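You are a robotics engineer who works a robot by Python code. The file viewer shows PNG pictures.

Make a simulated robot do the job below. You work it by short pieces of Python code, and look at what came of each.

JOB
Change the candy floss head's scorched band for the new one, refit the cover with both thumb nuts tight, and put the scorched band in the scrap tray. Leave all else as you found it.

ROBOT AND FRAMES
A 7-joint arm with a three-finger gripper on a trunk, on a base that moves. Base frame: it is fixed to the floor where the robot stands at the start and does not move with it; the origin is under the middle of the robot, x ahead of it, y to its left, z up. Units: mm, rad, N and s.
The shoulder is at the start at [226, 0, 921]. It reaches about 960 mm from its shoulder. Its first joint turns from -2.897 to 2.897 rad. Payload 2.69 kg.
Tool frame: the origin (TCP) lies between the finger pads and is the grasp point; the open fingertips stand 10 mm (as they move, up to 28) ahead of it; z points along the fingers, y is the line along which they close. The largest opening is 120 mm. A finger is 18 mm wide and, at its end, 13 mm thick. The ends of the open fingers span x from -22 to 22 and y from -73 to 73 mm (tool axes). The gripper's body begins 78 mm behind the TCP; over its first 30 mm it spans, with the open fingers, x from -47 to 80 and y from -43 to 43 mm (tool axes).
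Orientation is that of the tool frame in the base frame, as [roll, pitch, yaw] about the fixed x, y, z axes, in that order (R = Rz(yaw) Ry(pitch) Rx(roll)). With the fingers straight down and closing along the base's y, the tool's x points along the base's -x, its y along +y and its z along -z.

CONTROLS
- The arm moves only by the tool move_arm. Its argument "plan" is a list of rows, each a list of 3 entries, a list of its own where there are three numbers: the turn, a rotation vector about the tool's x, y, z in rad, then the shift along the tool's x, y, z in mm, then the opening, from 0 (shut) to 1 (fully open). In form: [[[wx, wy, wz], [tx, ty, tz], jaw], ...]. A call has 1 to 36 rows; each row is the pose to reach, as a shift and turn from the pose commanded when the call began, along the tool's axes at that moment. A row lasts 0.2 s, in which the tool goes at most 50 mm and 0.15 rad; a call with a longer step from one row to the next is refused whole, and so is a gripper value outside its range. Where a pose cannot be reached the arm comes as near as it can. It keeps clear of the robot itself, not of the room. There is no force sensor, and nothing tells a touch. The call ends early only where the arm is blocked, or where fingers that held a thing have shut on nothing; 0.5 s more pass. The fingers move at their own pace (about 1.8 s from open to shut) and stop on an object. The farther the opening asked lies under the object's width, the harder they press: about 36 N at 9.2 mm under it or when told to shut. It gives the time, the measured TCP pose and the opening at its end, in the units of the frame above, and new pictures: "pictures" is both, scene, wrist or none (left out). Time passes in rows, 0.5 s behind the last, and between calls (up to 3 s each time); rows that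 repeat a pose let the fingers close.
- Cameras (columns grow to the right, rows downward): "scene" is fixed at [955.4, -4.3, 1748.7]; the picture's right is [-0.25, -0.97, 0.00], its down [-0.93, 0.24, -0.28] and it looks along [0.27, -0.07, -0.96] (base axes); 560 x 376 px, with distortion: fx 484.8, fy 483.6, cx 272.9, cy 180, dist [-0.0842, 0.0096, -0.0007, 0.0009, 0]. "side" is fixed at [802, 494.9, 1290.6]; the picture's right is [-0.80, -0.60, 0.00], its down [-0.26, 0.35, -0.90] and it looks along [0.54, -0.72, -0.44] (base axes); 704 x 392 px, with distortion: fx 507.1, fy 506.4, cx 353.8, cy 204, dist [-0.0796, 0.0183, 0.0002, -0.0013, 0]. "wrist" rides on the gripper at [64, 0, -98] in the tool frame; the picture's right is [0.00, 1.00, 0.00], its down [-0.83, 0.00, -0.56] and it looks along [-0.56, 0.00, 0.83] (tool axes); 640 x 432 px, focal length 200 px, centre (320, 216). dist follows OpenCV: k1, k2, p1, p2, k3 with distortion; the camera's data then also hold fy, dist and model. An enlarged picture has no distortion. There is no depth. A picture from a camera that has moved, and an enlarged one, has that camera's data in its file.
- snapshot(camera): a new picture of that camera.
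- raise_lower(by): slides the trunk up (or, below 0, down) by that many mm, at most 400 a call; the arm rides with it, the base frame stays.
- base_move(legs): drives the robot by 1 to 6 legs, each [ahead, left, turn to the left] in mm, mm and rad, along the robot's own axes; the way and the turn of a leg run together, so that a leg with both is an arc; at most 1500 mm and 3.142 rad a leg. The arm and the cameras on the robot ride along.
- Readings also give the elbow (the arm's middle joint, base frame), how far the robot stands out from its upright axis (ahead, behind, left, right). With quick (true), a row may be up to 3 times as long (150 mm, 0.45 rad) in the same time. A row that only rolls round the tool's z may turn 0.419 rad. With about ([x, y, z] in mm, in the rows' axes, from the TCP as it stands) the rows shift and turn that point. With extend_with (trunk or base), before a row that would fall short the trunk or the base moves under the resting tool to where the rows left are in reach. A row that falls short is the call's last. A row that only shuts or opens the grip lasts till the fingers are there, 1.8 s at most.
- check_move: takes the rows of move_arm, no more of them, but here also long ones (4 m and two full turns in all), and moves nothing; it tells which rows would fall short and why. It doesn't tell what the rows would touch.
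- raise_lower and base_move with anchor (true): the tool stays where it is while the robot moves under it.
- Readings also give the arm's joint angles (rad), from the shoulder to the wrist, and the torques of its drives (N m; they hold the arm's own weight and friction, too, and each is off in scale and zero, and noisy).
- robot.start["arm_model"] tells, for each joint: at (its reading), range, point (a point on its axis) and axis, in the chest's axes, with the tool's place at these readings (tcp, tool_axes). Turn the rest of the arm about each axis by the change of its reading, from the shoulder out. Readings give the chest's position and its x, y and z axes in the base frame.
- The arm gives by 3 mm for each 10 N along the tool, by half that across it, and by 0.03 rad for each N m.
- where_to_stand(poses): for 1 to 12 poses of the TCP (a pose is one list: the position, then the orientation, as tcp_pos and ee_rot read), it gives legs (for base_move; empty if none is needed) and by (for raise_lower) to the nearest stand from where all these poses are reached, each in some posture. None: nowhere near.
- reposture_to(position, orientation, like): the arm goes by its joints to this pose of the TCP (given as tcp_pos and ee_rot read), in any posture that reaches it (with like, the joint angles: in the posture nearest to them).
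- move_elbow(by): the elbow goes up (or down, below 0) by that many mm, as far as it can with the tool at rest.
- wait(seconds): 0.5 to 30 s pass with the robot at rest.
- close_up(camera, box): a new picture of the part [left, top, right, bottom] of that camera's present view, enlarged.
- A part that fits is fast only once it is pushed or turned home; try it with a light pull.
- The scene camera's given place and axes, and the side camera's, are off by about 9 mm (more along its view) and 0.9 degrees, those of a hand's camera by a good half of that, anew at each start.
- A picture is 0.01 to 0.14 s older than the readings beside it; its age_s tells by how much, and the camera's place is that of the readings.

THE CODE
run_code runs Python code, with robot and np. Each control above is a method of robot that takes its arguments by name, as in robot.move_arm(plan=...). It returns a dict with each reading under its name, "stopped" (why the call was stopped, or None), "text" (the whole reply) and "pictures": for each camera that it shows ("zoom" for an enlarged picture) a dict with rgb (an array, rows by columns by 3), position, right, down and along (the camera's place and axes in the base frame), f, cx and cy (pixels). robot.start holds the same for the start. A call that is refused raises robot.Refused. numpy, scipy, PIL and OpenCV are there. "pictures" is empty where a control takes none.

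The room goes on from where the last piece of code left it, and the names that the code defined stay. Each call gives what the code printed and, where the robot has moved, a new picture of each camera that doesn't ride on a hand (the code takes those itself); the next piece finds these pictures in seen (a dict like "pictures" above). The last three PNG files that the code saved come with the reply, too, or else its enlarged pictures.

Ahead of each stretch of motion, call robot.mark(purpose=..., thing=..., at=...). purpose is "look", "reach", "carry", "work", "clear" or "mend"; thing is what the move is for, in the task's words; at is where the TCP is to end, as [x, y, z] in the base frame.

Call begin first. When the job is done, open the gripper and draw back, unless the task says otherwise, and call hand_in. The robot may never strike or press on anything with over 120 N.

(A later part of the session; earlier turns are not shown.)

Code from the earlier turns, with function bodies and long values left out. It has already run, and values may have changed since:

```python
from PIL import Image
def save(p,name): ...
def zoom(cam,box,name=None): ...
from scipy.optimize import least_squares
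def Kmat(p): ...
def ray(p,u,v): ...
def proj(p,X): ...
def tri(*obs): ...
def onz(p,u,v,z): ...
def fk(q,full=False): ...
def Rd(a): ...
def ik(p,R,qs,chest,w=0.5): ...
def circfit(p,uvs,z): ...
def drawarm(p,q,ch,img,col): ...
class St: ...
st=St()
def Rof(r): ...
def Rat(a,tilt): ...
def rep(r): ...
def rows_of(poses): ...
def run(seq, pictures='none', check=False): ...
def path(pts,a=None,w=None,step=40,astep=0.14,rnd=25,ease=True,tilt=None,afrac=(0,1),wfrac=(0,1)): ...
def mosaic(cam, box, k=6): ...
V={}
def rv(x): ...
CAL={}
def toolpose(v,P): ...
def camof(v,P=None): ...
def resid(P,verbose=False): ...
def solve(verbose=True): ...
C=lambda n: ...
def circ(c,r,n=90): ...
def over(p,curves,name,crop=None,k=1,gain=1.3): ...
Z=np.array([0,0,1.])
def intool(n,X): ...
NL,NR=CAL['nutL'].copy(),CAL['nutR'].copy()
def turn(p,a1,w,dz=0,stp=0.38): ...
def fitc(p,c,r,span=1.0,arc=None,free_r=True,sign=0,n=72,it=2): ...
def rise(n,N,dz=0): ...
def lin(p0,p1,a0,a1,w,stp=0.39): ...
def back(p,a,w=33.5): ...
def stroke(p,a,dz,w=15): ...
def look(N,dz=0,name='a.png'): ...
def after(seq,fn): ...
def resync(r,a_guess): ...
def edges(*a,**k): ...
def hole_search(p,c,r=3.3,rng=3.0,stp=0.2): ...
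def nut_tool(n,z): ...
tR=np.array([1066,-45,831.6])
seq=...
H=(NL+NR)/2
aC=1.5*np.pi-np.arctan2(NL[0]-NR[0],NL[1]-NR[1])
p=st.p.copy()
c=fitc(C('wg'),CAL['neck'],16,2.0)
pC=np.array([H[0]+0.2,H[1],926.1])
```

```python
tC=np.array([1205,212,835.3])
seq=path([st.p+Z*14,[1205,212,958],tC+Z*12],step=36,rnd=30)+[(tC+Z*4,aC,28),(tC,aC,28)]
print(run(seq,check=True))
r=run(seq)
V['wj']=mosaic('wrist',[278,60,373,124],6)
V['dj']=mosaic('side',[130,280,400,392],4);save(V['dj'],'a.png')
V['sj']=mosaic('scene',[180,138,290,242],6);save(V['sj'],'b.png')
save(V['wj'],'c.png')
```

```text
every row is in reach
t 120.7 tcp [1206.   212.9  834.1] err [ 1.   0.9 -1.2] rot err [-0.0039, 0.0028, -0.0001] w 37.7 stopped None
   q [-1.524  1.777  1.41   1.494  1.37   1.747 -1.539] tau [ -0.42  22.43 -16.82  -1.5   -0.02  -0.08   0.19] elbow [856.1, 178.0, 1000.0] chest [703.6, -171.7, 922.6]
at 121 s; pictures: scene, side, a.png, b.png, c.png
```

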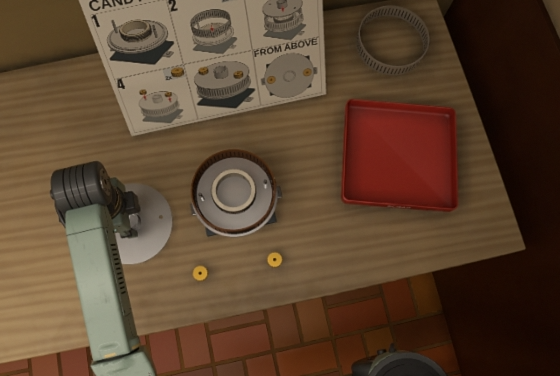

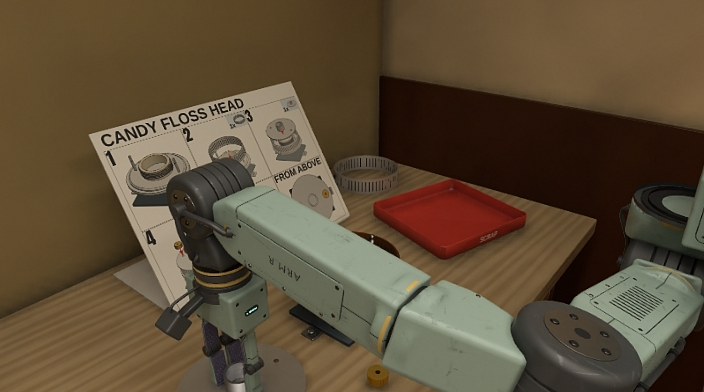

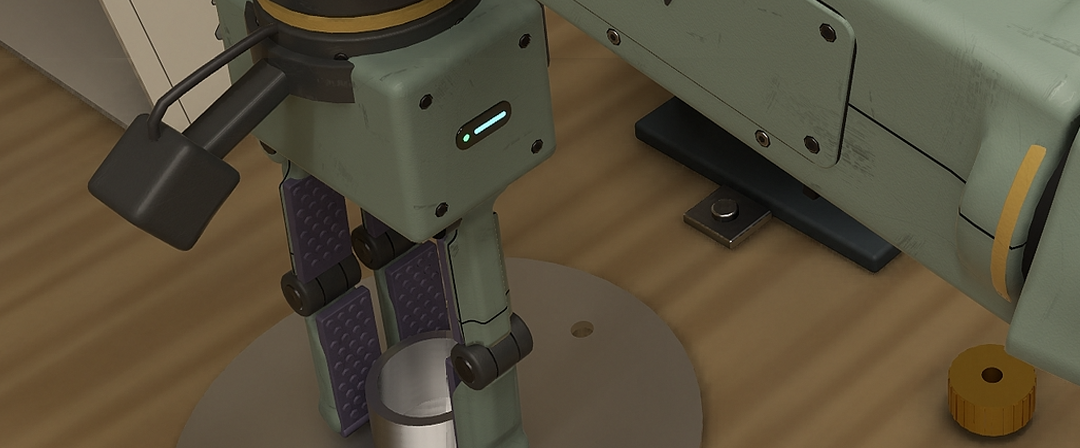

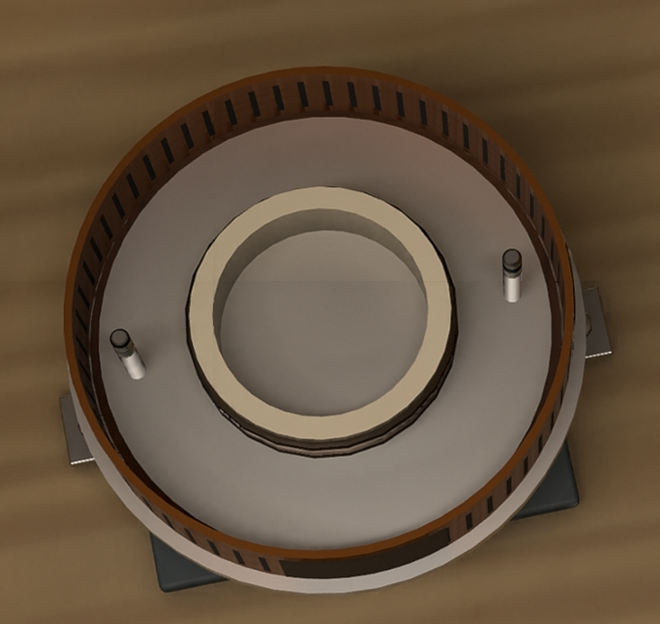

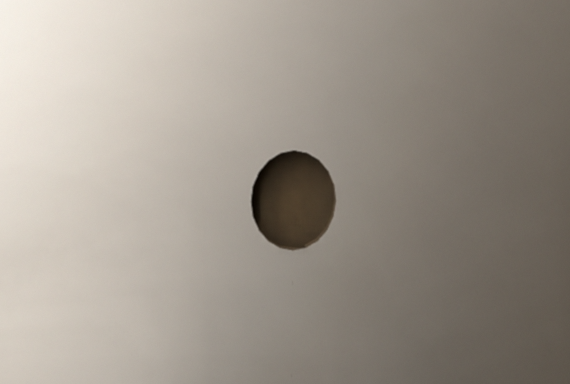

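```python
p=C('sj')
print('band out',fitc(p,[*H[:2],892],76.5,1.5,arc=(-1.8,1.3)),'in',fitc(p,[*H[:2],892],73.5,1.5))
print('core',fitc(p,[*H[:2],886],38,2),fitc(p,[*H[:2],886],32.5,2),fitc(p,[*H[:2],875],41,2,arc=(1.3,4.6)))
print('spigot',fitc(p,[*H[:2],860],71,2.5,arc=(-1.9,1.6)))
print('hole R on table',tri((C('dj'),582,329),(camof(dict(zoom('scene',[130,195,192,237],'b.png'),cam='scene')),280,188))))
over(p,[circ([*H[:2],892],76.5),circ([*H[:2],892],73.5),circ([*H[:2],860],71),circ([*H[:2],886],38)],'a.png',None,2)
```

```text
Traceback (most recent call last):
  File "code38", line 6
    print('hole R on table',tri((C('dj'),582,329),(camof(dict(zoom('scene',[130,195,192,237],'b.png'),cam='scene')),280,188))))
                                                                                                                              ^
SyntaxError: unmatched ')'
at 121 s; pictures: none, as the robot has not moved
```

```python
p=C('sj')
print('band out',fitc(p,[*H[:2],892],76.5,1.5,arc=(-1.8,1.3)),'in',fitc(p,[*H[:2],892],73.5,1.5))
print('core',fitc(p,[*H[:2],886],38,2),fitc(p,[*H[:2],886],32.5,2),fitc(p,[*H[:2],875],41,2,arc=(1.3,4.6)))
print('spigot',fitc(p,[*H[:2],860],71,2.5,arc=(-1.9,1.6)))
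over(p,[circ([*H[:2],892],76.5),circ([*H[:2],892],73.5),circ([*H[:2],860],71),circ([*H[:2],886],38)],'a.png',None,2)
```

```text
band out (array([1200.22 ,    0.332,  892.   ]), np.float64(77.293), 0.037, 65) in (array([1199.39 ,    0.407,  892.   ]), np.float64(73.772), 0.165, 28)
core (array([1200.306,    0.363,  886.   ]), np.float64(39.855), 0.041, 72) (array([1200.356,    0.347,  886.   ]), np.float64(32.781), 0.019, 72) (array([1200.993,   -0.742,  875.   ]), np.float64(41.951), 0.338, 13)
spigot (array([1200.814,    0.368,  860.   ]), np.float64(70.935), 0.046, 72)
at 121 s; pictures: a.png
```

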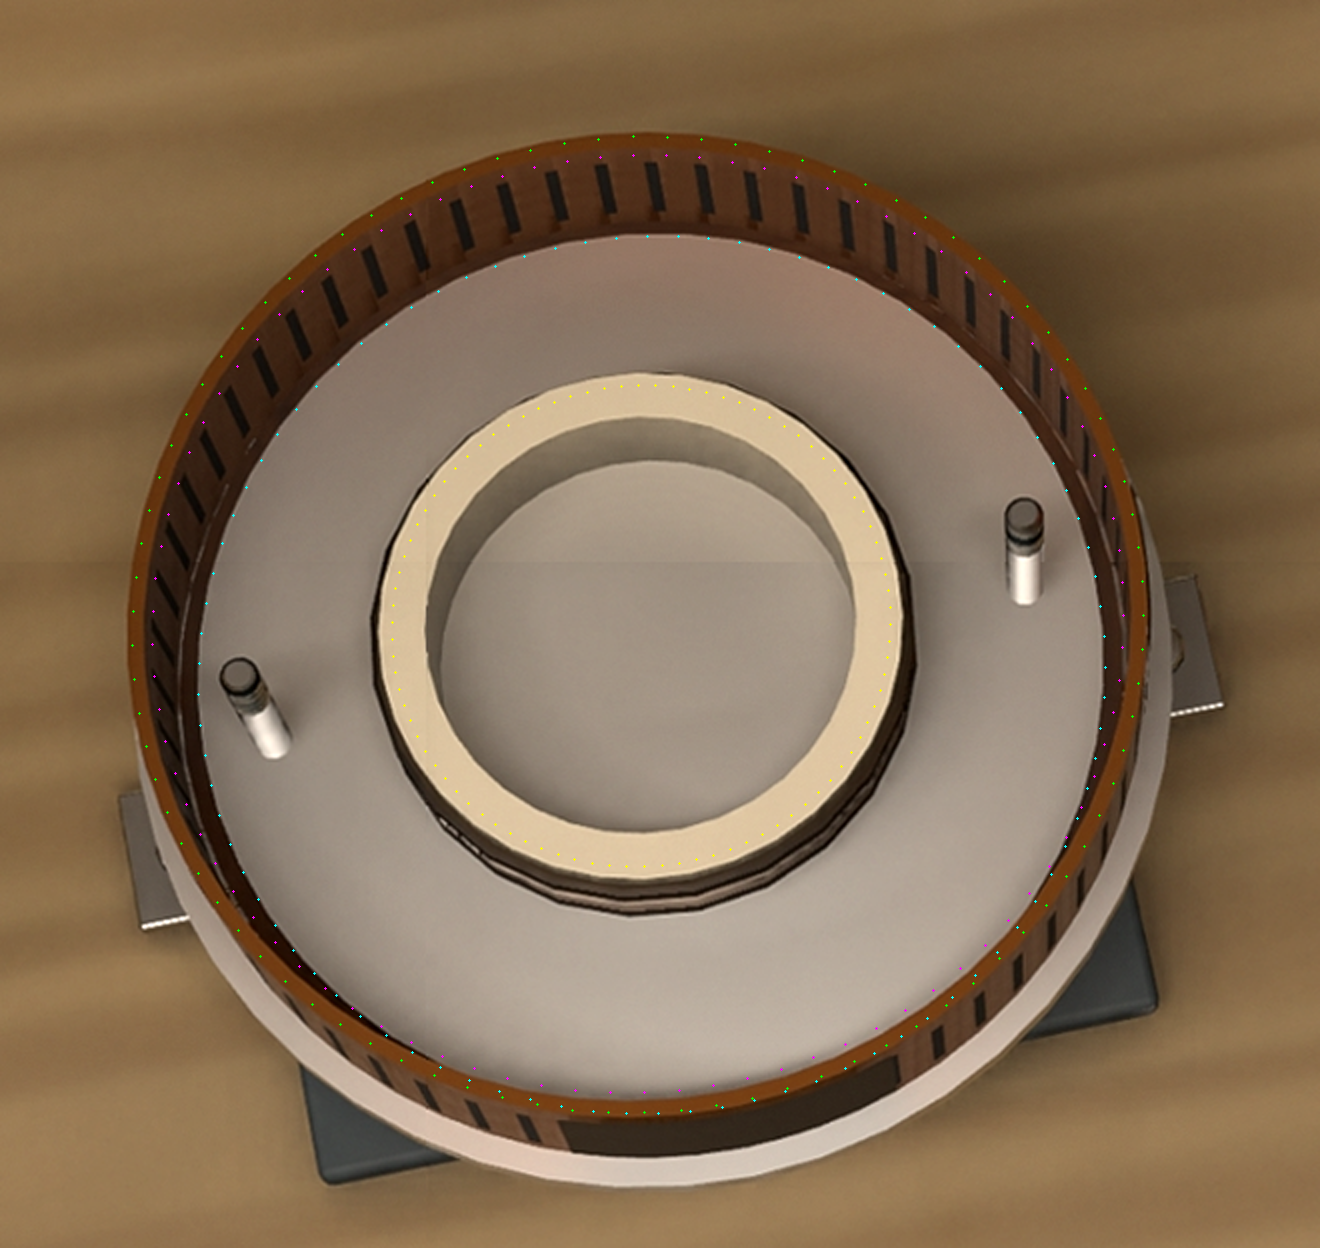

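```python
robot.mark(purpose='clear',thing='cover',at=[1205,212,870])
p=st.p.copy()
r=run([(p,aC,52),(p+Z*12,aC,52),(p+Z*34,aC,52)])
V['wk']=mosaic('wrist',[278,60,373,250],6)
aB=1.5*np.pi;pB=np.array([H[0]-74.3+0.3,H[1]+0.1,894.0])
robot.mark(purpose='reach',thing='scorched band',at=pB.tolist())
r=run(path([[1195,190,955],pB+Z*60,pB],a=aB,w=22,step=34,rnd=32,wfrac=(0.15,1)))
V['wl']=mosaic('wrist',[220,90,470,280],4);save(V['wl'],'a.png')
V['dl']=mosaic('side',[285,215,425,330],6);save(V['dl'],'b.png')
c=fitc(C('wl'),[*H[:2],892],77.3,2.0,arc=(2.0,3.3));print(c,intool('wl',c[0]))
```

```text
t 122.2 tcp [1202.8  213.1  869.3] err [-2.2  1.1  0. ] rot err [-0.0019, 0.0027, -0.0001] w 51.3 stopped None
   q [-1.517  1.826  1.374  1.454  1.332  1.792 -1.524] tau [ -0.02  21.7  -15.62  -1.6   -0.17   0.03   0.22] elbow [854.4, 173.7, 1015.5] chest [703.5, -171.8, 922.5]
t 125.2 tcp [1127.3   -0.5  894. ] err [ 1.024 -0.81   0.   ] rot err [0.003, 0.0026, 0.0032] w 21.5 stopped None
   q [-1.621  1.899  1.155  2.094  1.072  1.744 -2.154] tau [ -0.16  13.49 -13.05  -4.24   0.    -0.01   0.24] elbow [814.9, 165.9, 1049.8] chest [702.9, -171.5, 922.2]
(array([1200.532,   -1.104,  892.   ]), np.float64(78.38), 0.046, 45) [-0.841 73.234  1.809]
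at 125 s; pictures: scene, side, a.png, b.png
```

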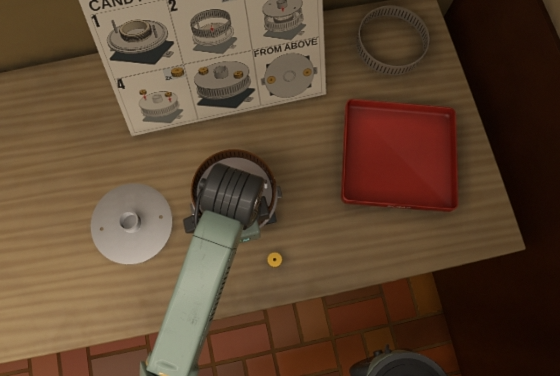

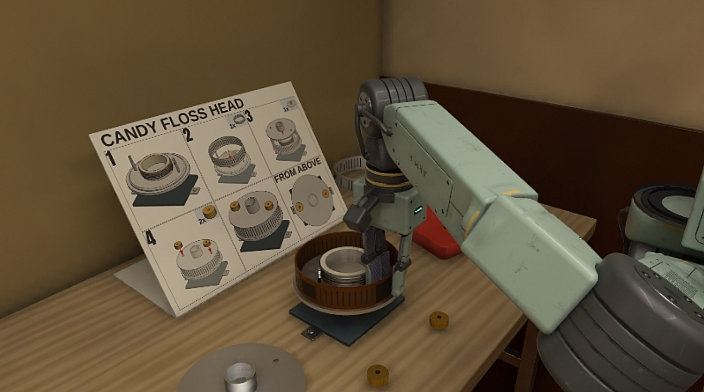

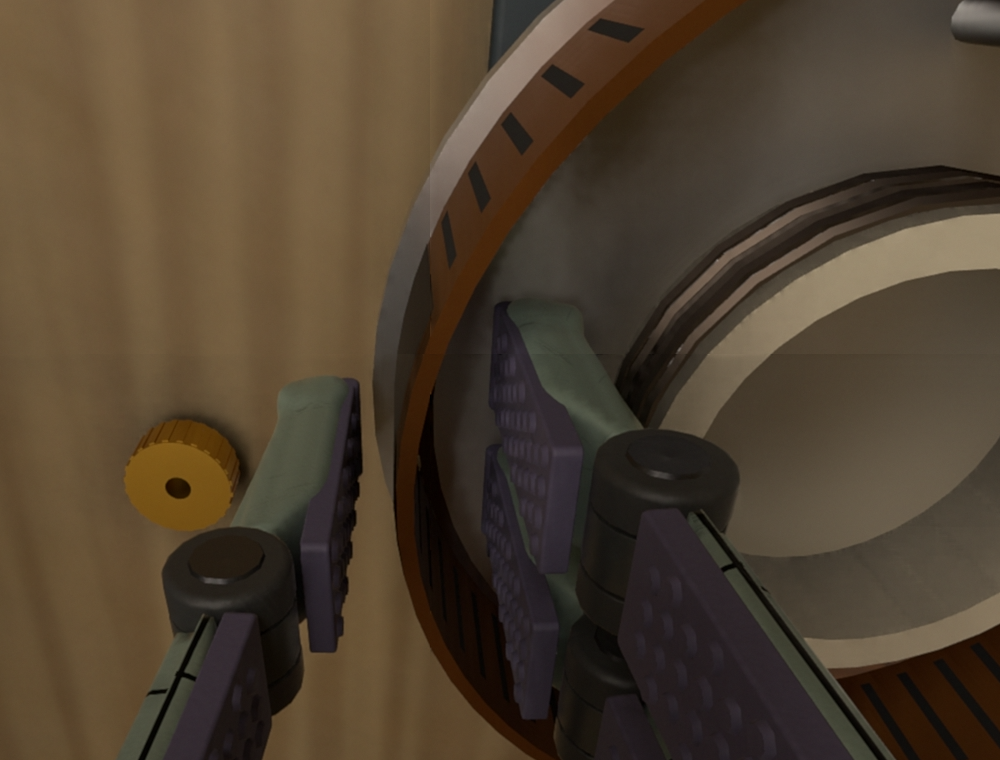

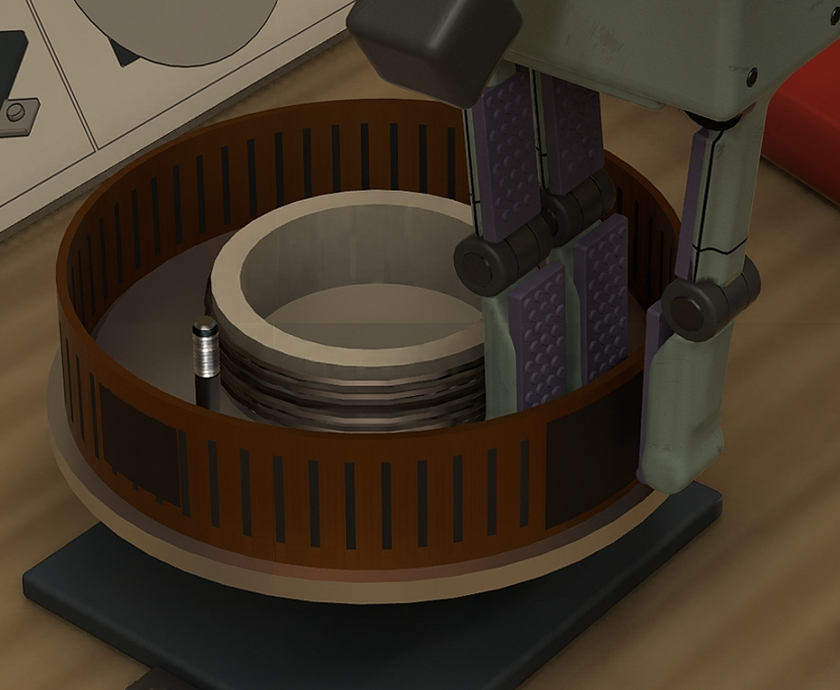

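```python
print(fitc(C('dl'),[*H[:2],892],77.3,1.5,arc=(-1.0,1.3)))
robot.mark(purpose='carry',thing='scorched band',at=[1143,-315,843])
pB=st.p+[-1.6,0,0]
r=run([(pB,aB,22),(pB,aB,0)])
V['wm']=mosaic('wrist',[280,20,600,330],3)
r=run([(pB+Z*z,aB,0) for z in (2,5,9,15)])
V['wn']=mosaic('wrist',[280,20,600,330],3);save(V['wn'],'a.png')
V['dn']=mosaic('side',[285,215,425,330],6);save(V['dn'],'b.png')
```

```text
(array([1199.722,    0.35 ,  892.   ]), np.float64(77.55), 0.043, 66)
t 126.3 tcp [1126.    1.  895.] err [1.324 0.69  1.   ] rot err [0.0, -0.0006, 0.0012] w 5.2 stopped None
   q [-1.628  1.897  1.15   2.096  1.07   1.745 -2.15 ] tau [ -0.22  13.79 -13.61  -4.11  -0.06  -0.04   0.17] elbow [814.7, 168.6, 1050.5] chest [702.9, -171.5, 922.2]
t 127.6 tcp [1125.2    0.2  909.5] err [ 0.524 -0.11   0.5  ] rot err [0.0, 0.0016, -0.0008] w 5.2 stopped None
   q [-1.625  1.916  1.127  2.072  1.044  1.766 -2.143] tau [ -0.56  14.04 -14.05  -4.68  -0.04   0.     0.22] elbow [815.3, 163.2, 1062.6] chest [703.0, -171.4, 922.2]
at 128 s; pictures: scene, side, a.png, b.png
```

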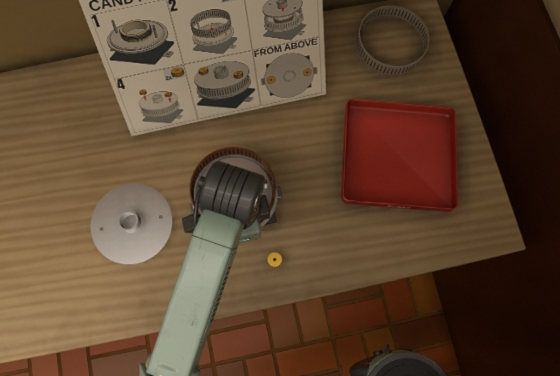

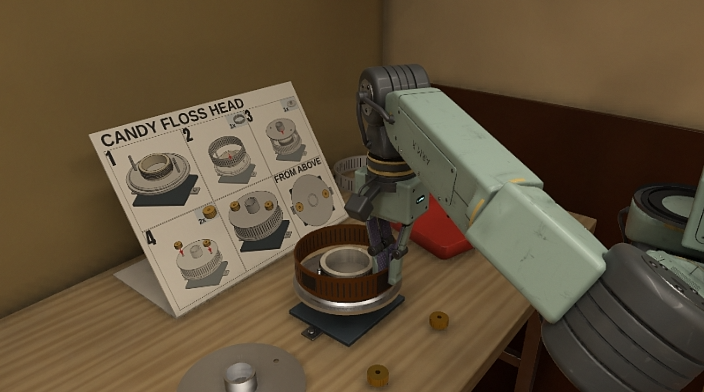

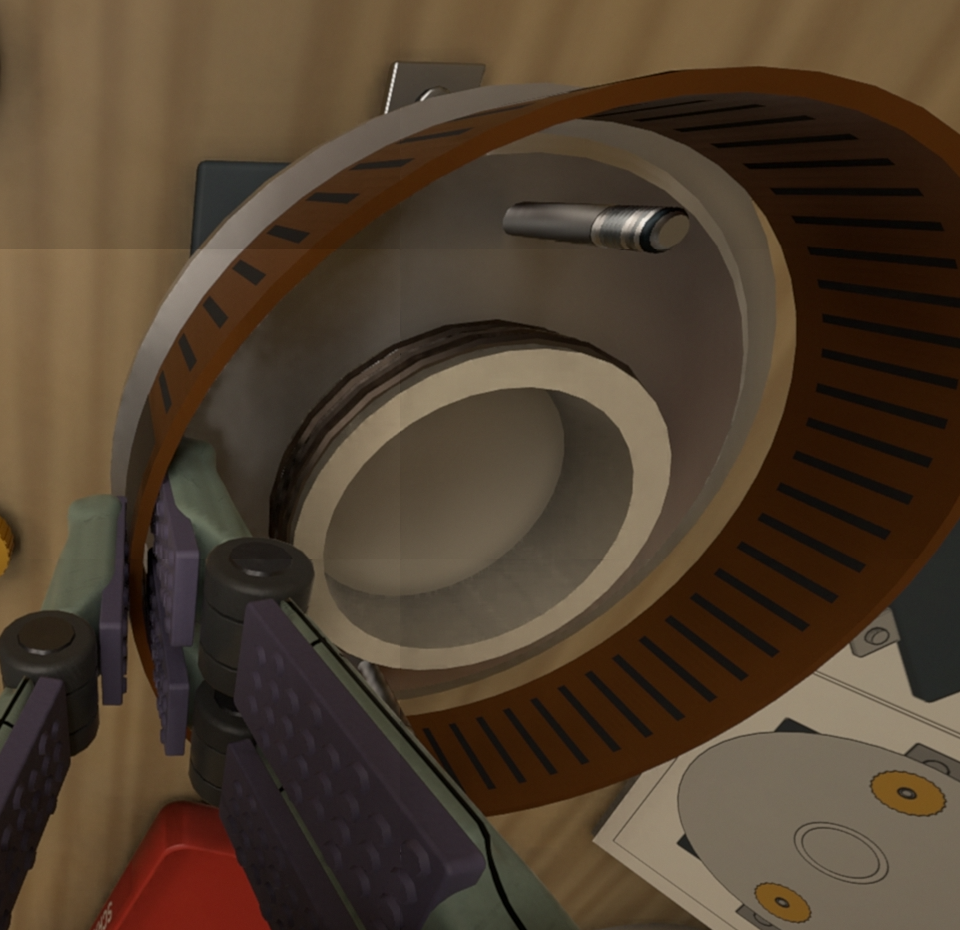

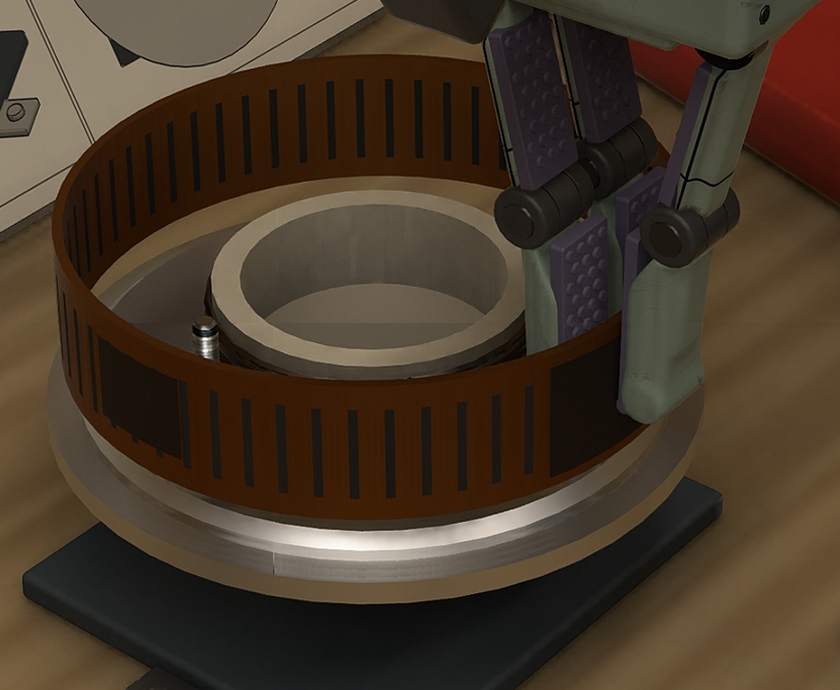

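```python
def fit3(views,c,r,span=2.0,free_r=False):
    # tilted circle from several views; views: (name,arc)
    E=[(C(n),edges(C(n),np.array(c,float),r,span,arc,80)) for n,arc in views]
    rays=[[ray(p,u,v) for u,v,_,_ in e] for p,e in E];O=np.array([o for x in rays for o,d in x]);Dd=np.array([d for x in rays for o,d in x])
    def f(x):
        nrm=np.array([-x[3],-x[4],1]);t=((x[:3]-O)@nrm)/(Dd@nrm)
        return np.linalg.norm(O+Dd*t[:,None]-x[:3],axis=1)-(x[5] if free_r else r)
    x=np.r_[c,0,0,r]
    for fs in(0.5,0.12): x=least_squares(f,x,loss='cauchy',f_scale=fs,x_scale=[1,1,1,.01,.01,1]).x
    return x,int((np.abs(f(x))<0.25).sum()),len(O)
print(fit3([('dl',(-0.6,1.3)),('sj',(-1.8,1.3))],[*H[:2],892],77.3,1.5,True))
print(fit3([('dn',(-0.6,1.3)),('wn',(-0.8,1.3))],[H[0]-.5,H[1],906.5],77.4,2.5))
tc=np.mean([CAL['tr%d'%i] for i in (1,2,3,4)],0);e=(CAL['tr1']+CAL['tr2']-CAL['tr3']-CAL['tr4'])*[1,1,0];e/=np.linalg.norm(e)
aT=aB+np.arctan2(e[1],e[0]);pT=tc-e*(74.3-7);pT[2]=848;print(tc,e,aT,pT)
seq=path([[*pB[:2],975],[pT[0],pT[1]+20,965],pT+Z*50,pT],a=aT,step=36,rnd=22,afrac=(0.25,0.8))
print(run(seq,check=True))
r=run(seq)
V['wo']=mosaic('wrist',[220,20,600,330],3);save(V['wo'],'a.png')
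```

```text
(array([1200.329,    0.354,  892.246,   -0.007,   -0.003,   77.232]), 142, 156)
(array([1199.021,    1.5  ,  905.524,    0.012,   -0.007,   77.4  ]), 67, 119)
[1210.417 -344.11   830.271] [ 0.946 -0.325 -0.   ] 4.381523647620948 [1146.768 -322.247  848.   ]
every row is in reach
t 131.4 tcp [1146.1 -322.3  847.7] err [-0.668 -0.053 -0.3  ] rot err [0.0018, -0.0006, 0.0031] w 5.2 stopped None
   q [-0.749  1.958  1.302  2.136  1.101  1.576 -2.681] tau [  0.    13.88 -13.45  -4.11   0.14  -0.14   0.15] elbow [1070.7, 29.7, 1065.7] chest [703.0, -171.0, 921.3]
at 131 s; pictures: scene, side, a.png
```

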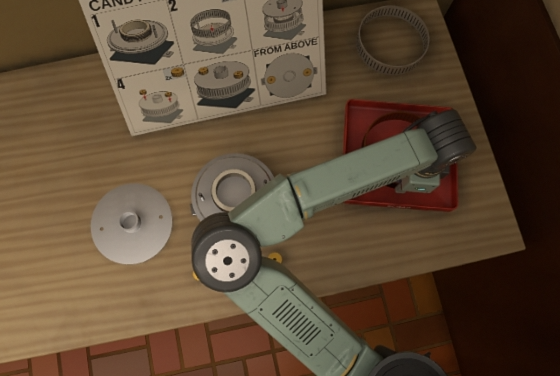

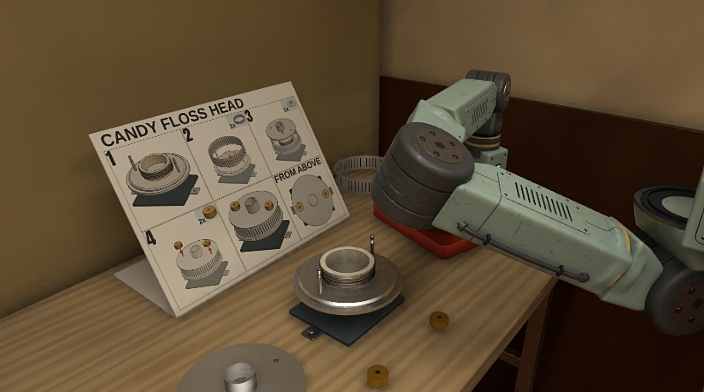

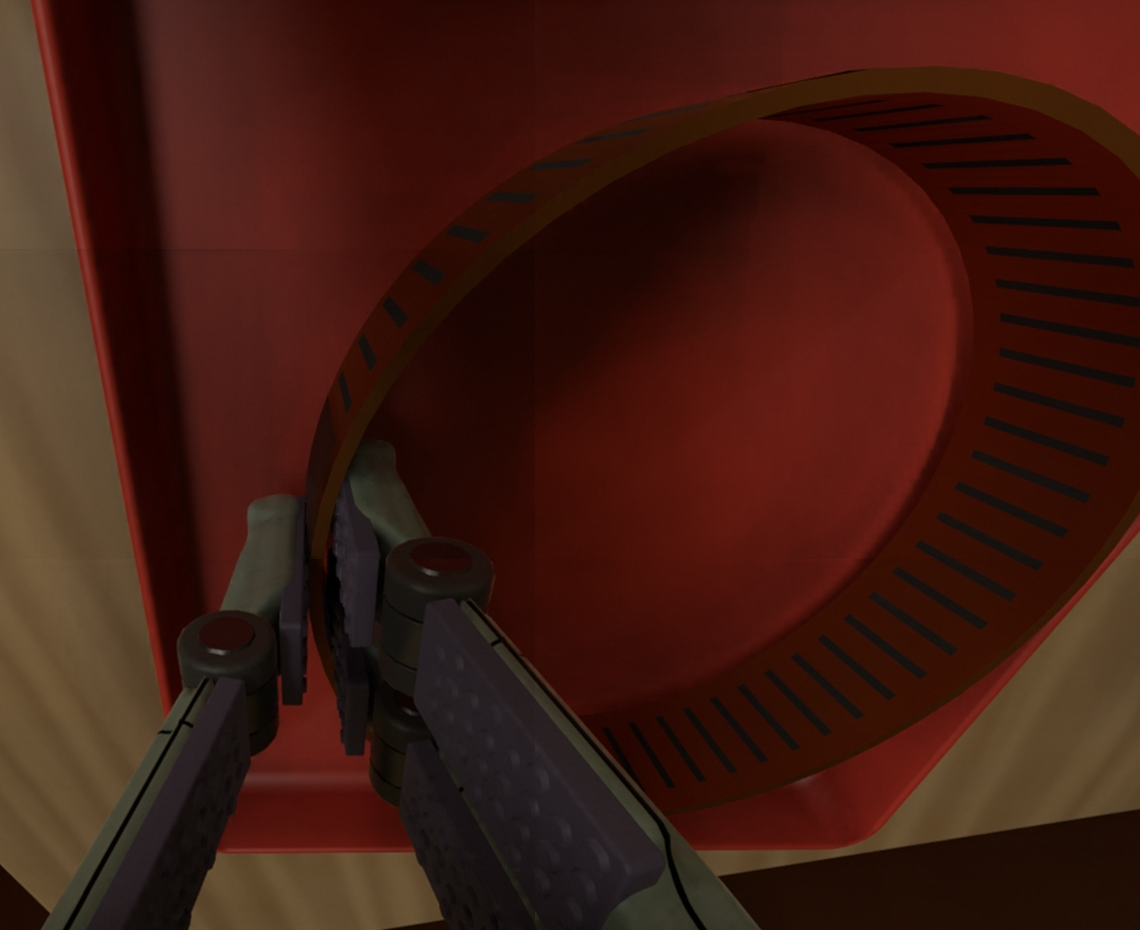

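```python
V['dp']=mosaic('side',[285,222,410,325],6)
p=C('dp')
for z in (853,854,855,856): print(z,fitc(p,[*H[:2],z],81.7,1.2,arc=(-0.2,4.2)))
print('new band',fit3([('d0',(-2.2,0.4)),('zb1',(-1.8,1.3))],[*tri((C('zb1'),274,160),(C('zb2'),328,142))[0]],77.3,4))
cN=tri((C('zb1'),274,160),(C('zb2'),328,142))[0];print(cN)
over(p,[circ([*H[:2],854],81.7),circ([*H[:2],854],74),circ([*H[:2],862],70.8)],'a.png',None,2)
x=fit3([('d0',(-2.2,0.4)),('zb1',(-1.8,1.3))],cN,77.3,4)[0];cN=x[:3]
over(C('zb1'),[circ(cN,77.3),circ([*cN[:2],801.3],77.3)],'b.png',None,2,2.2)
over(C('zb2'),[circ(cN,77.3),circ([*cN[:2],801.3],77.3)],'c.png',None,2,2)
```

```text
853 (array([1200.194,    0.168,  853.   ]), np.float64(81.934), 0.23, 21)
854 (array([1200.278,    0.303,  854.   ]), np.float64(82.347), 0.263, 22)
855 (array([1201.08,   -0.89,  855.  ]), np.float64(81.818), 0.068, 58)
856 (array([1200.164,    0.231,  856.   ]), np.float64(81.643), 0.076, 59)
new band (array([1468.981, -411.984,  836.945,   -0.004,   -0.004,   77.3  ]), 119, 160)
[1468.328 -412.363  836.983]
at 131 s; pictures: a.png, b.png, c.png
```

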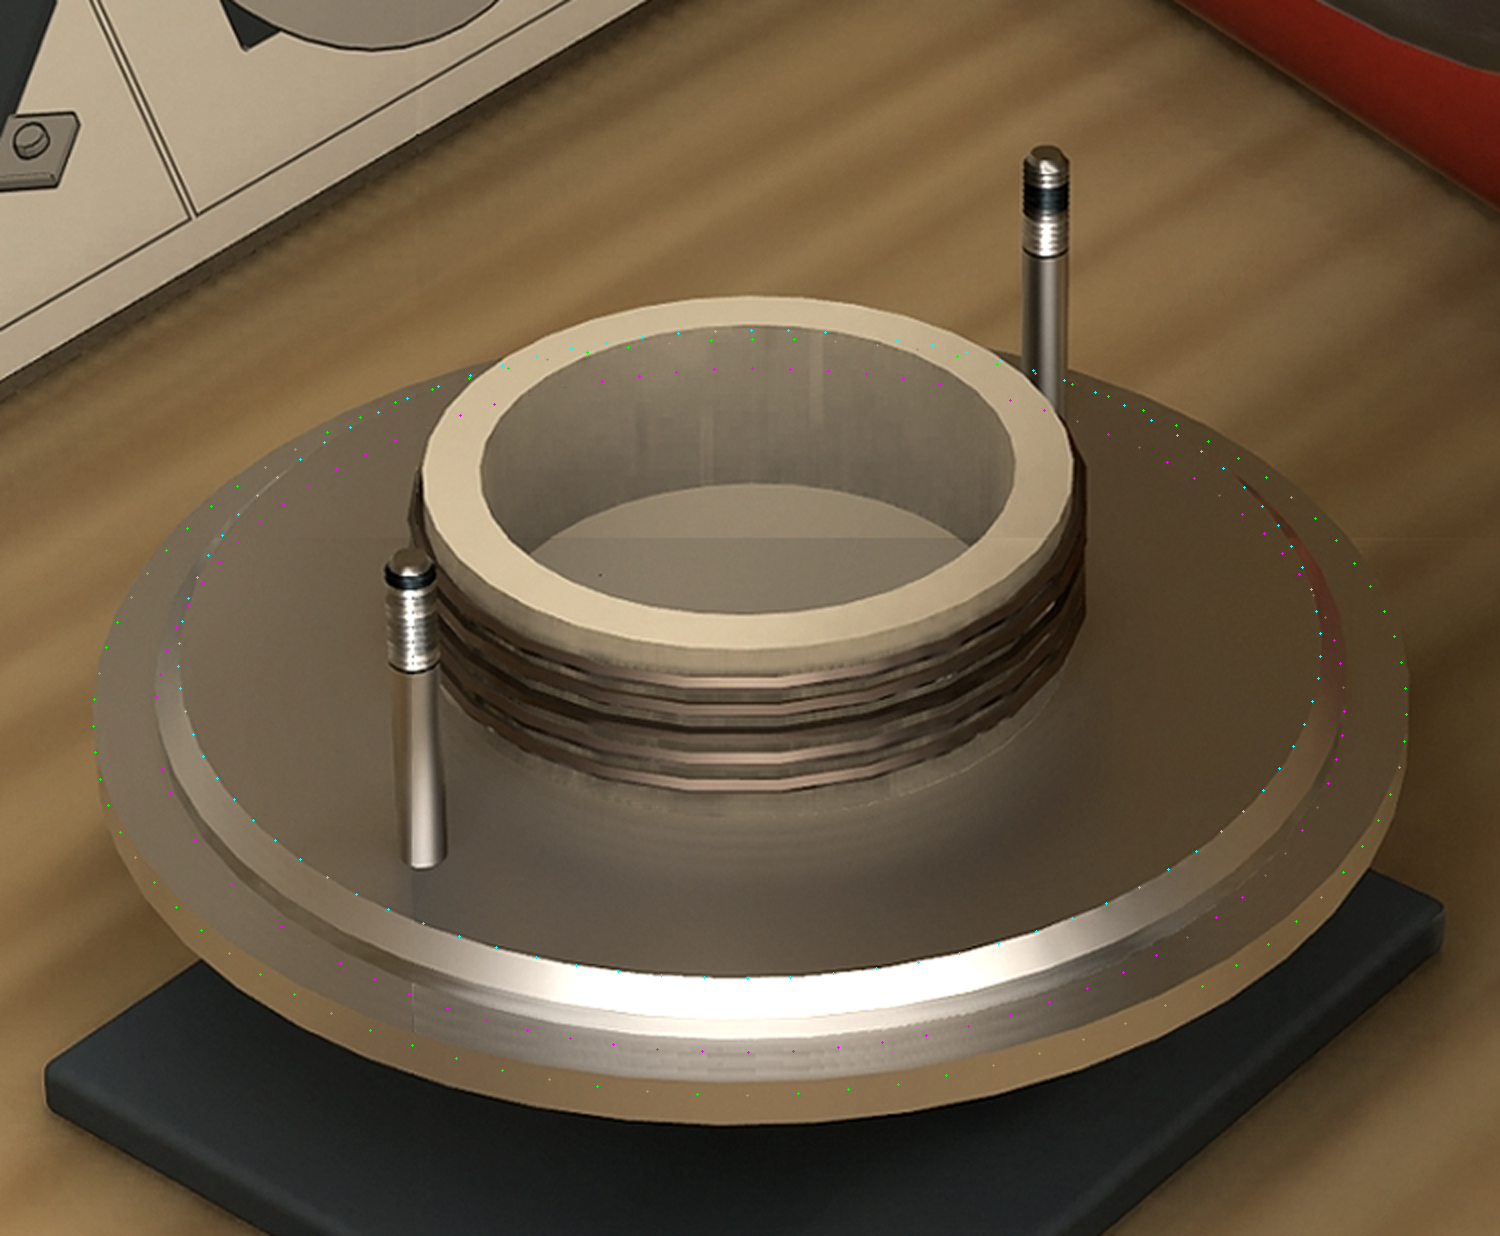

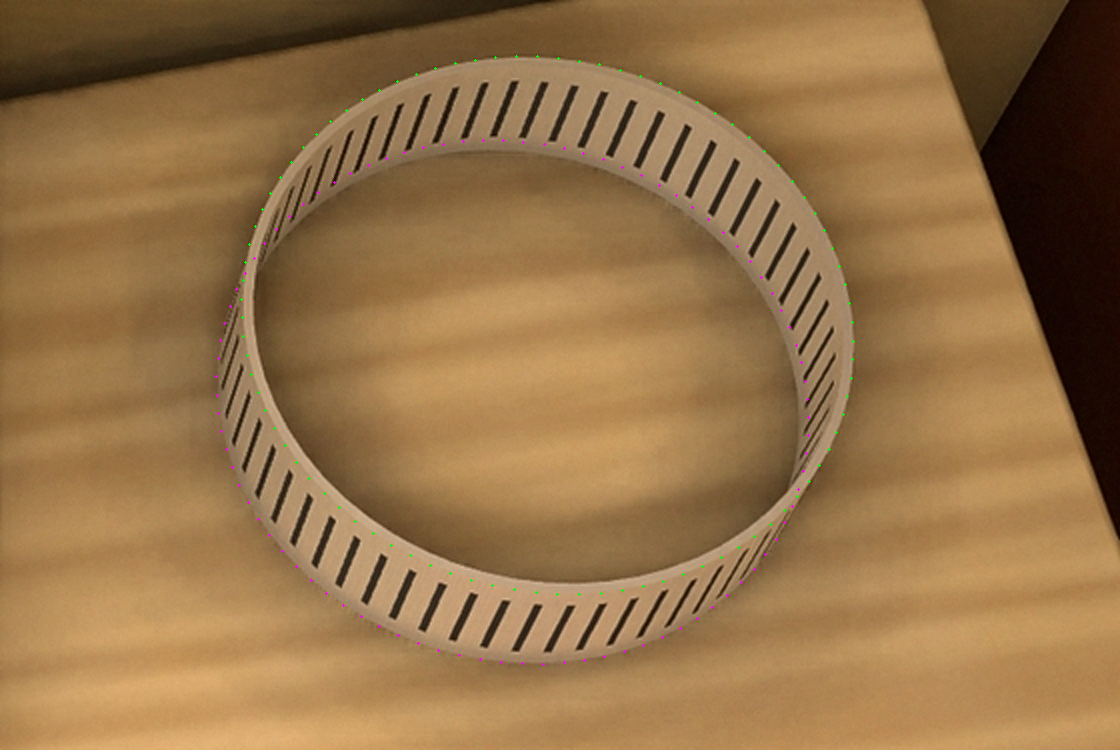

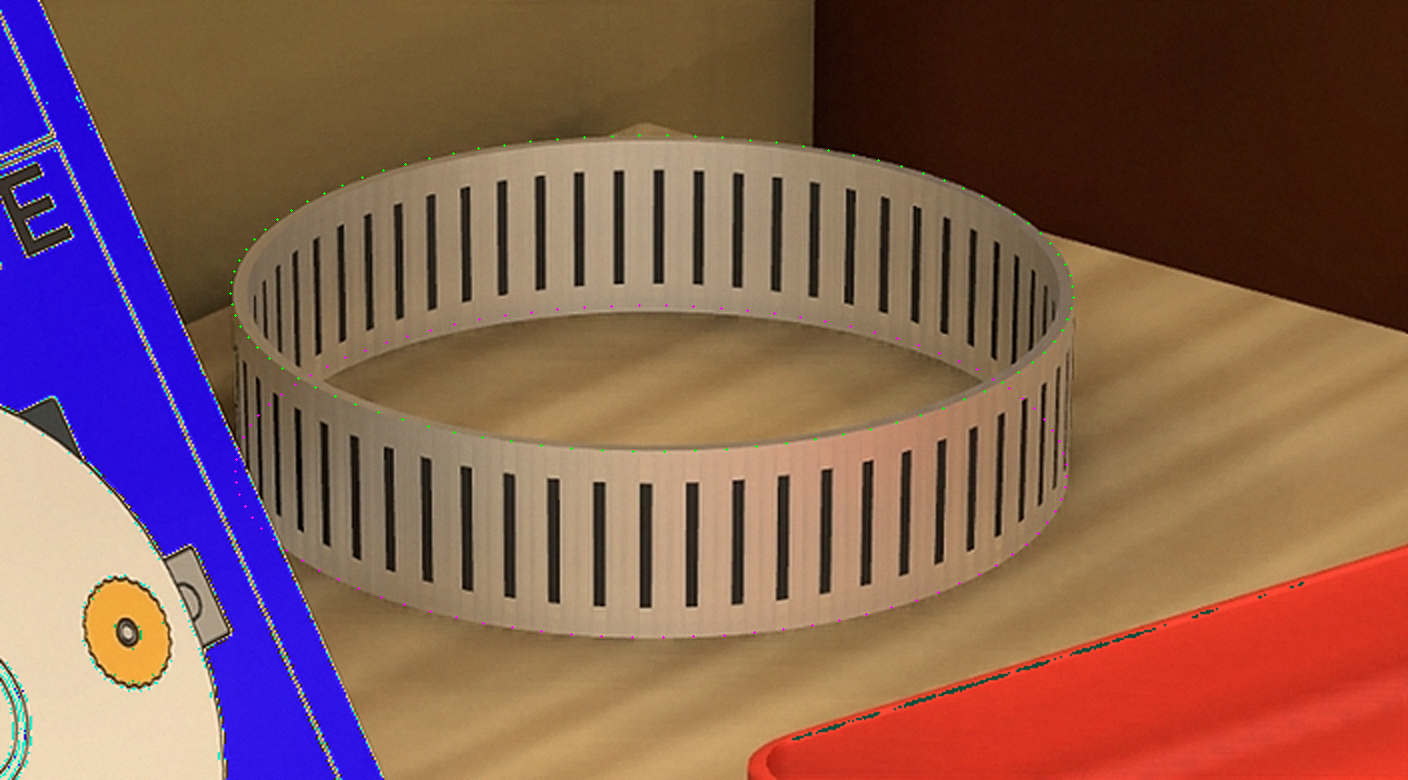

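```python
p=np.r_[pT[:2],841.5]
r=run([(p+Z*2.5,aT,0),(p,aT,0)])
robot.mark(purpose='clear',thing='scorched band',at=(p+Z*40).tolist())
r=run([(p,aT,22),(p+Z*12,aT,22),(p+Z*36,aT,22)])
pN=cN-e*74.3;pN[2]=839.5
robot.mark(purpose='reach',thing='new band',at=pN.tolist())
seq=path([p+Z*68,pN+Z*68,pN+Z*34],step=38,rnd=26)
print(run(seq,check=True))
r=run(seq)
V['wq']=mosaic('wrist',[240,20,600,300],3)
c=fitc(C('wq'),cN,77.3,2.0,arc=(-0.7,2.6),free_r=False);print(c,intool('wq',c[0]))
over(C('wq'),[circ(cN,77.3),circ(c[0],77.3)],'a.png')
```

```text
t 132.1 tcp [1146.7 -322.6  842.3] err [-0.068 -0.353  0.8  ] rot err [-0.0011, -0.0027, 0.0011] w 5.2 stopped None
   q [-0.749  1.953  1.312  2.145  1.115  1.564 -2.684] tau [  0.71  14.12 -12.17  -3.97  -0.24   0.31   0.15] elbow [1069.8, 30.4, 1067.5] chest [702.8, -171.0, 921.4]
t 133.7 tcp [1146.  -324.2  878.7] err [-0.768 -1.953  1.2  ] rot err [0.0008, -0.0034, 0.0011] w 21.9 stopped None
   q [-0.752  1.995  1.246  2.094  1.047  1.614 -2.663] tau [  0.    13.16 -13.29  -4.85   0.03  -0.15   0.17] elbow [1060.2, 28.0, 1078.8] chest [703.1, -171.1, 921.3]
every row is in reach
t 136.2 tcp [1401.  -386.6  874.3] err [2.289 1.247 0.8  ] rot err [0.0006, 0.0053, 0.0041] w 21.9 stopped None
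   q [-0.185  1.901  1.569  1.025  1.283  1.744 -2.101] tau [ -0.57  26.53 -13.37  -2.08   0.04  -0.1    0.13] elbow [1144.6, -141.0, 1036.2] chest [702.4, -172.3, 921.6]
(array([1469.433, -413.406,  836.945]), 77.3, 0.123, 40) [-3.308 73.587 37.027]
at 136 s; pictures: scene, side, a.png
```

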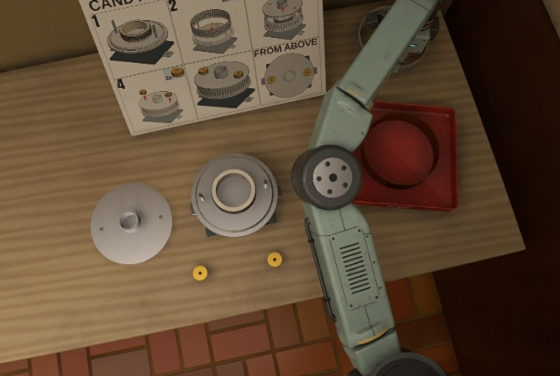

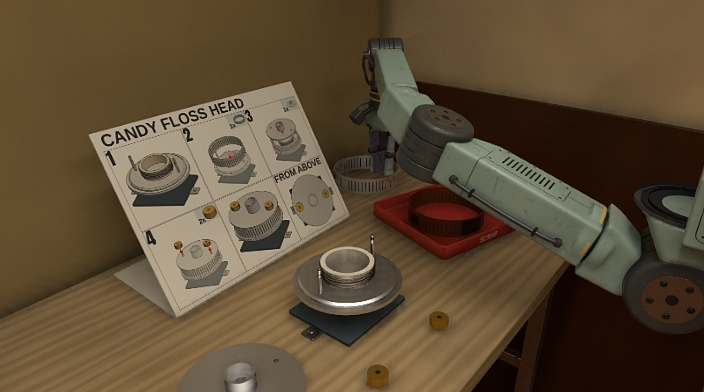

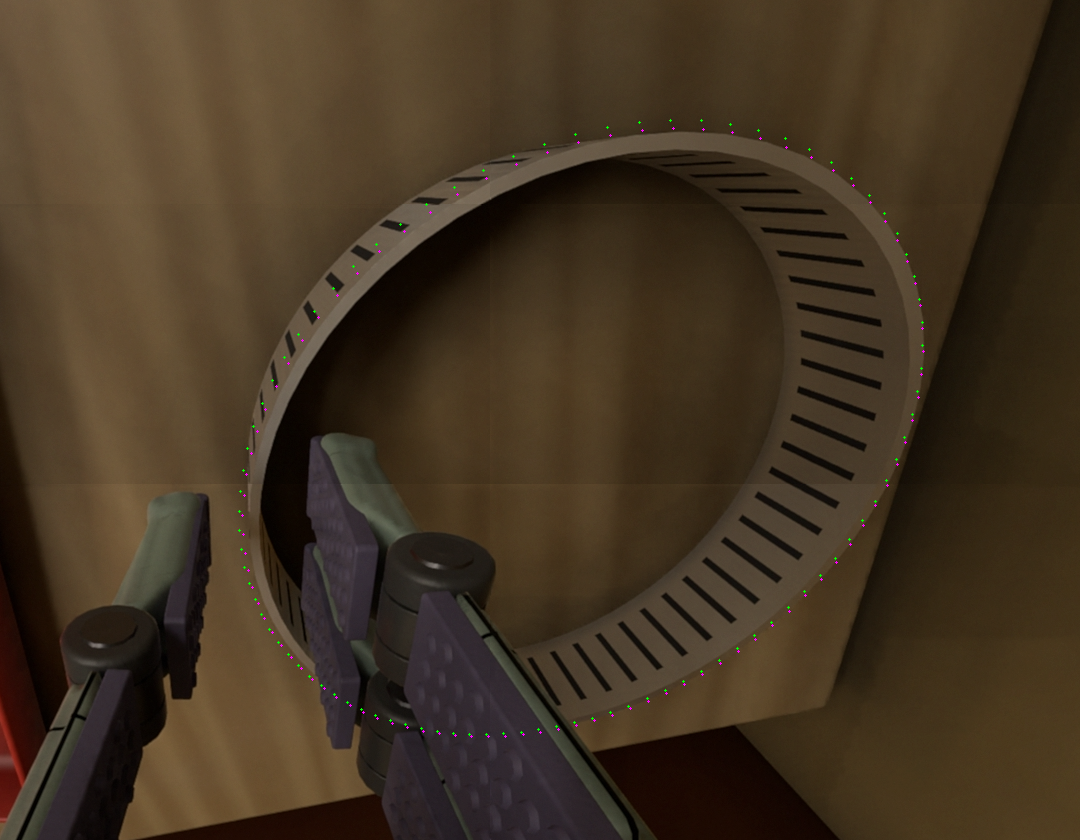

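```python
pN=st.p+st.R@np.array([-2.6,0.2,35.0])
r=run(path([pN+Z*20,pN],step=14,rnd=6))
robot.mark(purpose='carry',thing='new band',at=[1125.5,0.3,894])
r=run([(pN,aT,0)]+[(pN+Z*z,aT,0) for z in (3,10,22)])
V['wr']=mosaic('wrist',[280,20,600,330],3);save(V['wr'],'a.png')
V['dr']=mosaic('side',[320,130,420,200],6);save(V['dr'],'b.png')
```

```text
t 137.3 tcp [1398.3 -390.6  839.2] err [ 0.245 -0.159  0.695] rot err [0.0003, 0.0044, 0.0041] w 21.9 stopped None
   q [-0.202  1.859  1.592  1.087  1.304  1.686 -2.135] tau [ -0.49  25.93 -14.12  -2.39  -0.03  -0.07   0.21] elbow [1148.3, -135.6, 1024.0] chest [702.4, -172.3, 921.6]
t 139.2 tcp [1399.4 -389.9  861.2] err [1.345 0.541 0.695] rot err [0.0003, 0.0044, 0.0041] w 5.1 stopped None
   q [-0.187  1.887  1.58   1.045  1.29   1.721 -2.115] tau [ -0.26  25.5  -13.06  -2.39   0.06  -0.03   0.25] elbow [1144.9, -139.2, 1034.5] chest [702.4, -172.3, 921.6]
at 139 s; pictures: scene, side, a.png, b.png
```

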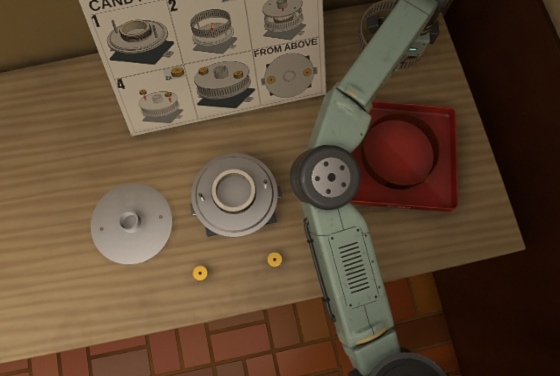

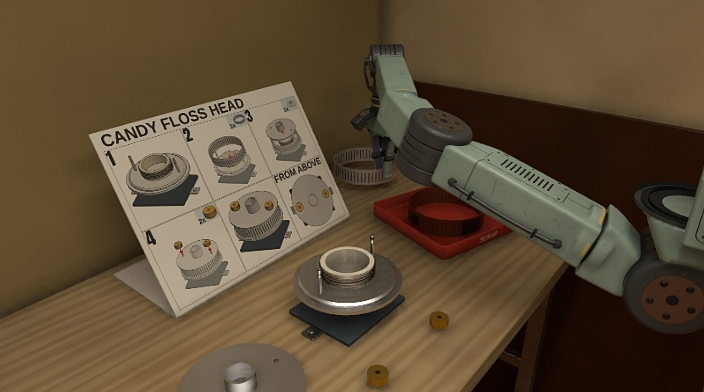

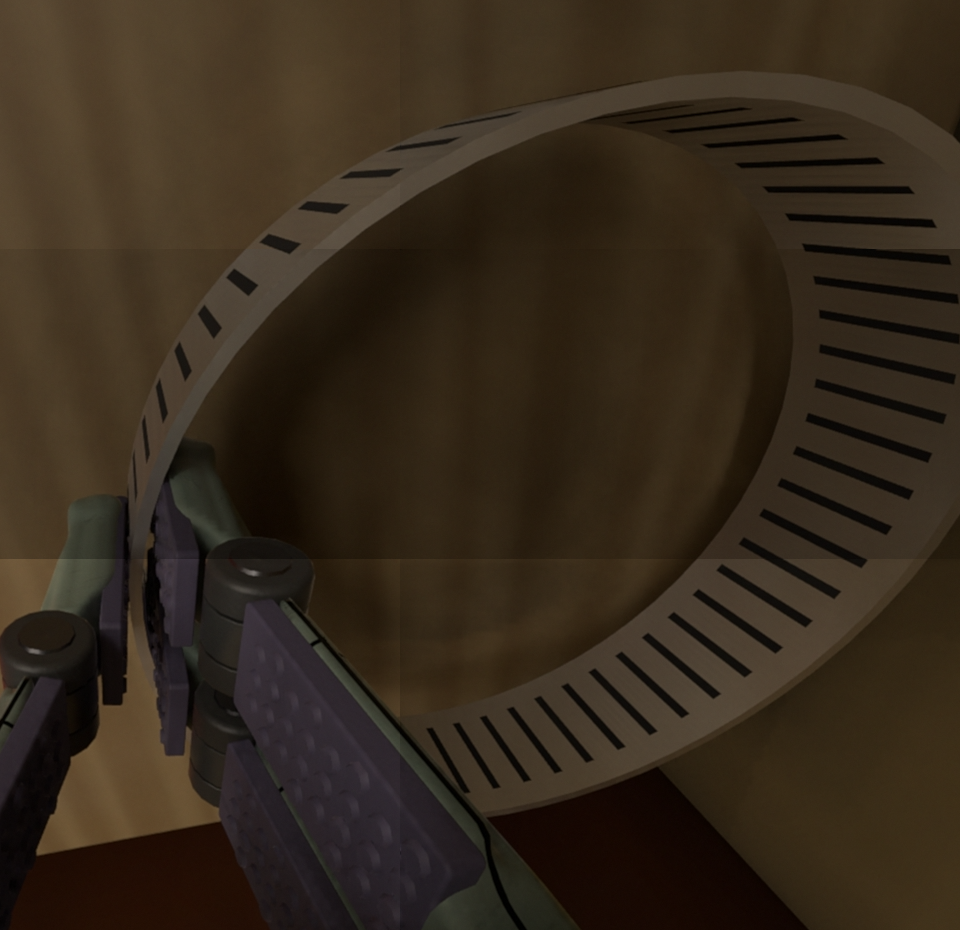

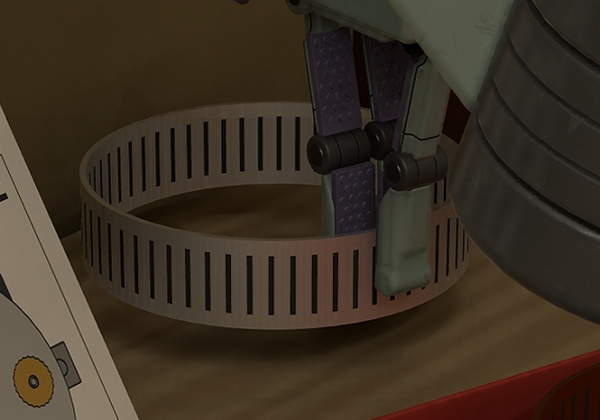

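```python
seq=path([[*pN[:2],915],[1190,-310,960],[*pB[:2],972],pB+Z*13],a=aB,step=38,rnd=20,afrac=(0.3,0.8))
print(len(seq),run(seq,check=True))
r=run(seq)
V['ws']=mosaic('wrist',[280,20,600,330],3);save(V['ws'],'a.png')
V['ds']=mosaic('side',[285,215,425,330],6);save(V['ds'],'b.png')
V['ss']=mosaic('scene',[180,138,290,242],6);save(V['ss'],'c.png')
print(fit3([('ds',(-0.6,1.3)),('ss',(-1.8,1.0))],[*H[:2],904],77.3,2.5))
for n in ('wm','wn','ws'):
    c=fitc(C(n),[*H[:2],886.3],32.8,2.5);print(n,c,intool(n,c[0]))
```

```text
22 every row is in reach
t 144.1 tcp [1125.4   -1.7  907.4] err [ 0.724 -2.01   0.4  ] rot err [0.001, 0.0006, -0.0038] w 5.1 stopped None
   q [-1.609  1.887  1.114  2.075  1.061  1.789 -2.157] tau [ -0.16  14.86 -13.87  -4.65   0.02  -0.06   0.2 ] elbow [817.8, 171.5, 1048.2] chest [702.3, -172.3, 921.4]
(array([1200.88 ,   -0.389,  905.068,   -0.013,   -0.003,   77.3  ]), 126, 144)
wm (array([1200.467,    0.424,  886.3  ]), np.float64(32.801), 0.041, 72) [-0.649 74.461  8.745]
wn (array([1200.161,    0.082,  886.3  ]), np.float64(32.87), 0.031, 72) [-0.012 74.998 23.081]
ws (array([1198.771,   -0.275,  886.3  ]), np.float64(32.434), 0.046, 72) [ 1.724 73.378 21.055]
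at 144 s; pictures: scene, side, a.png, b.png, c.png
```

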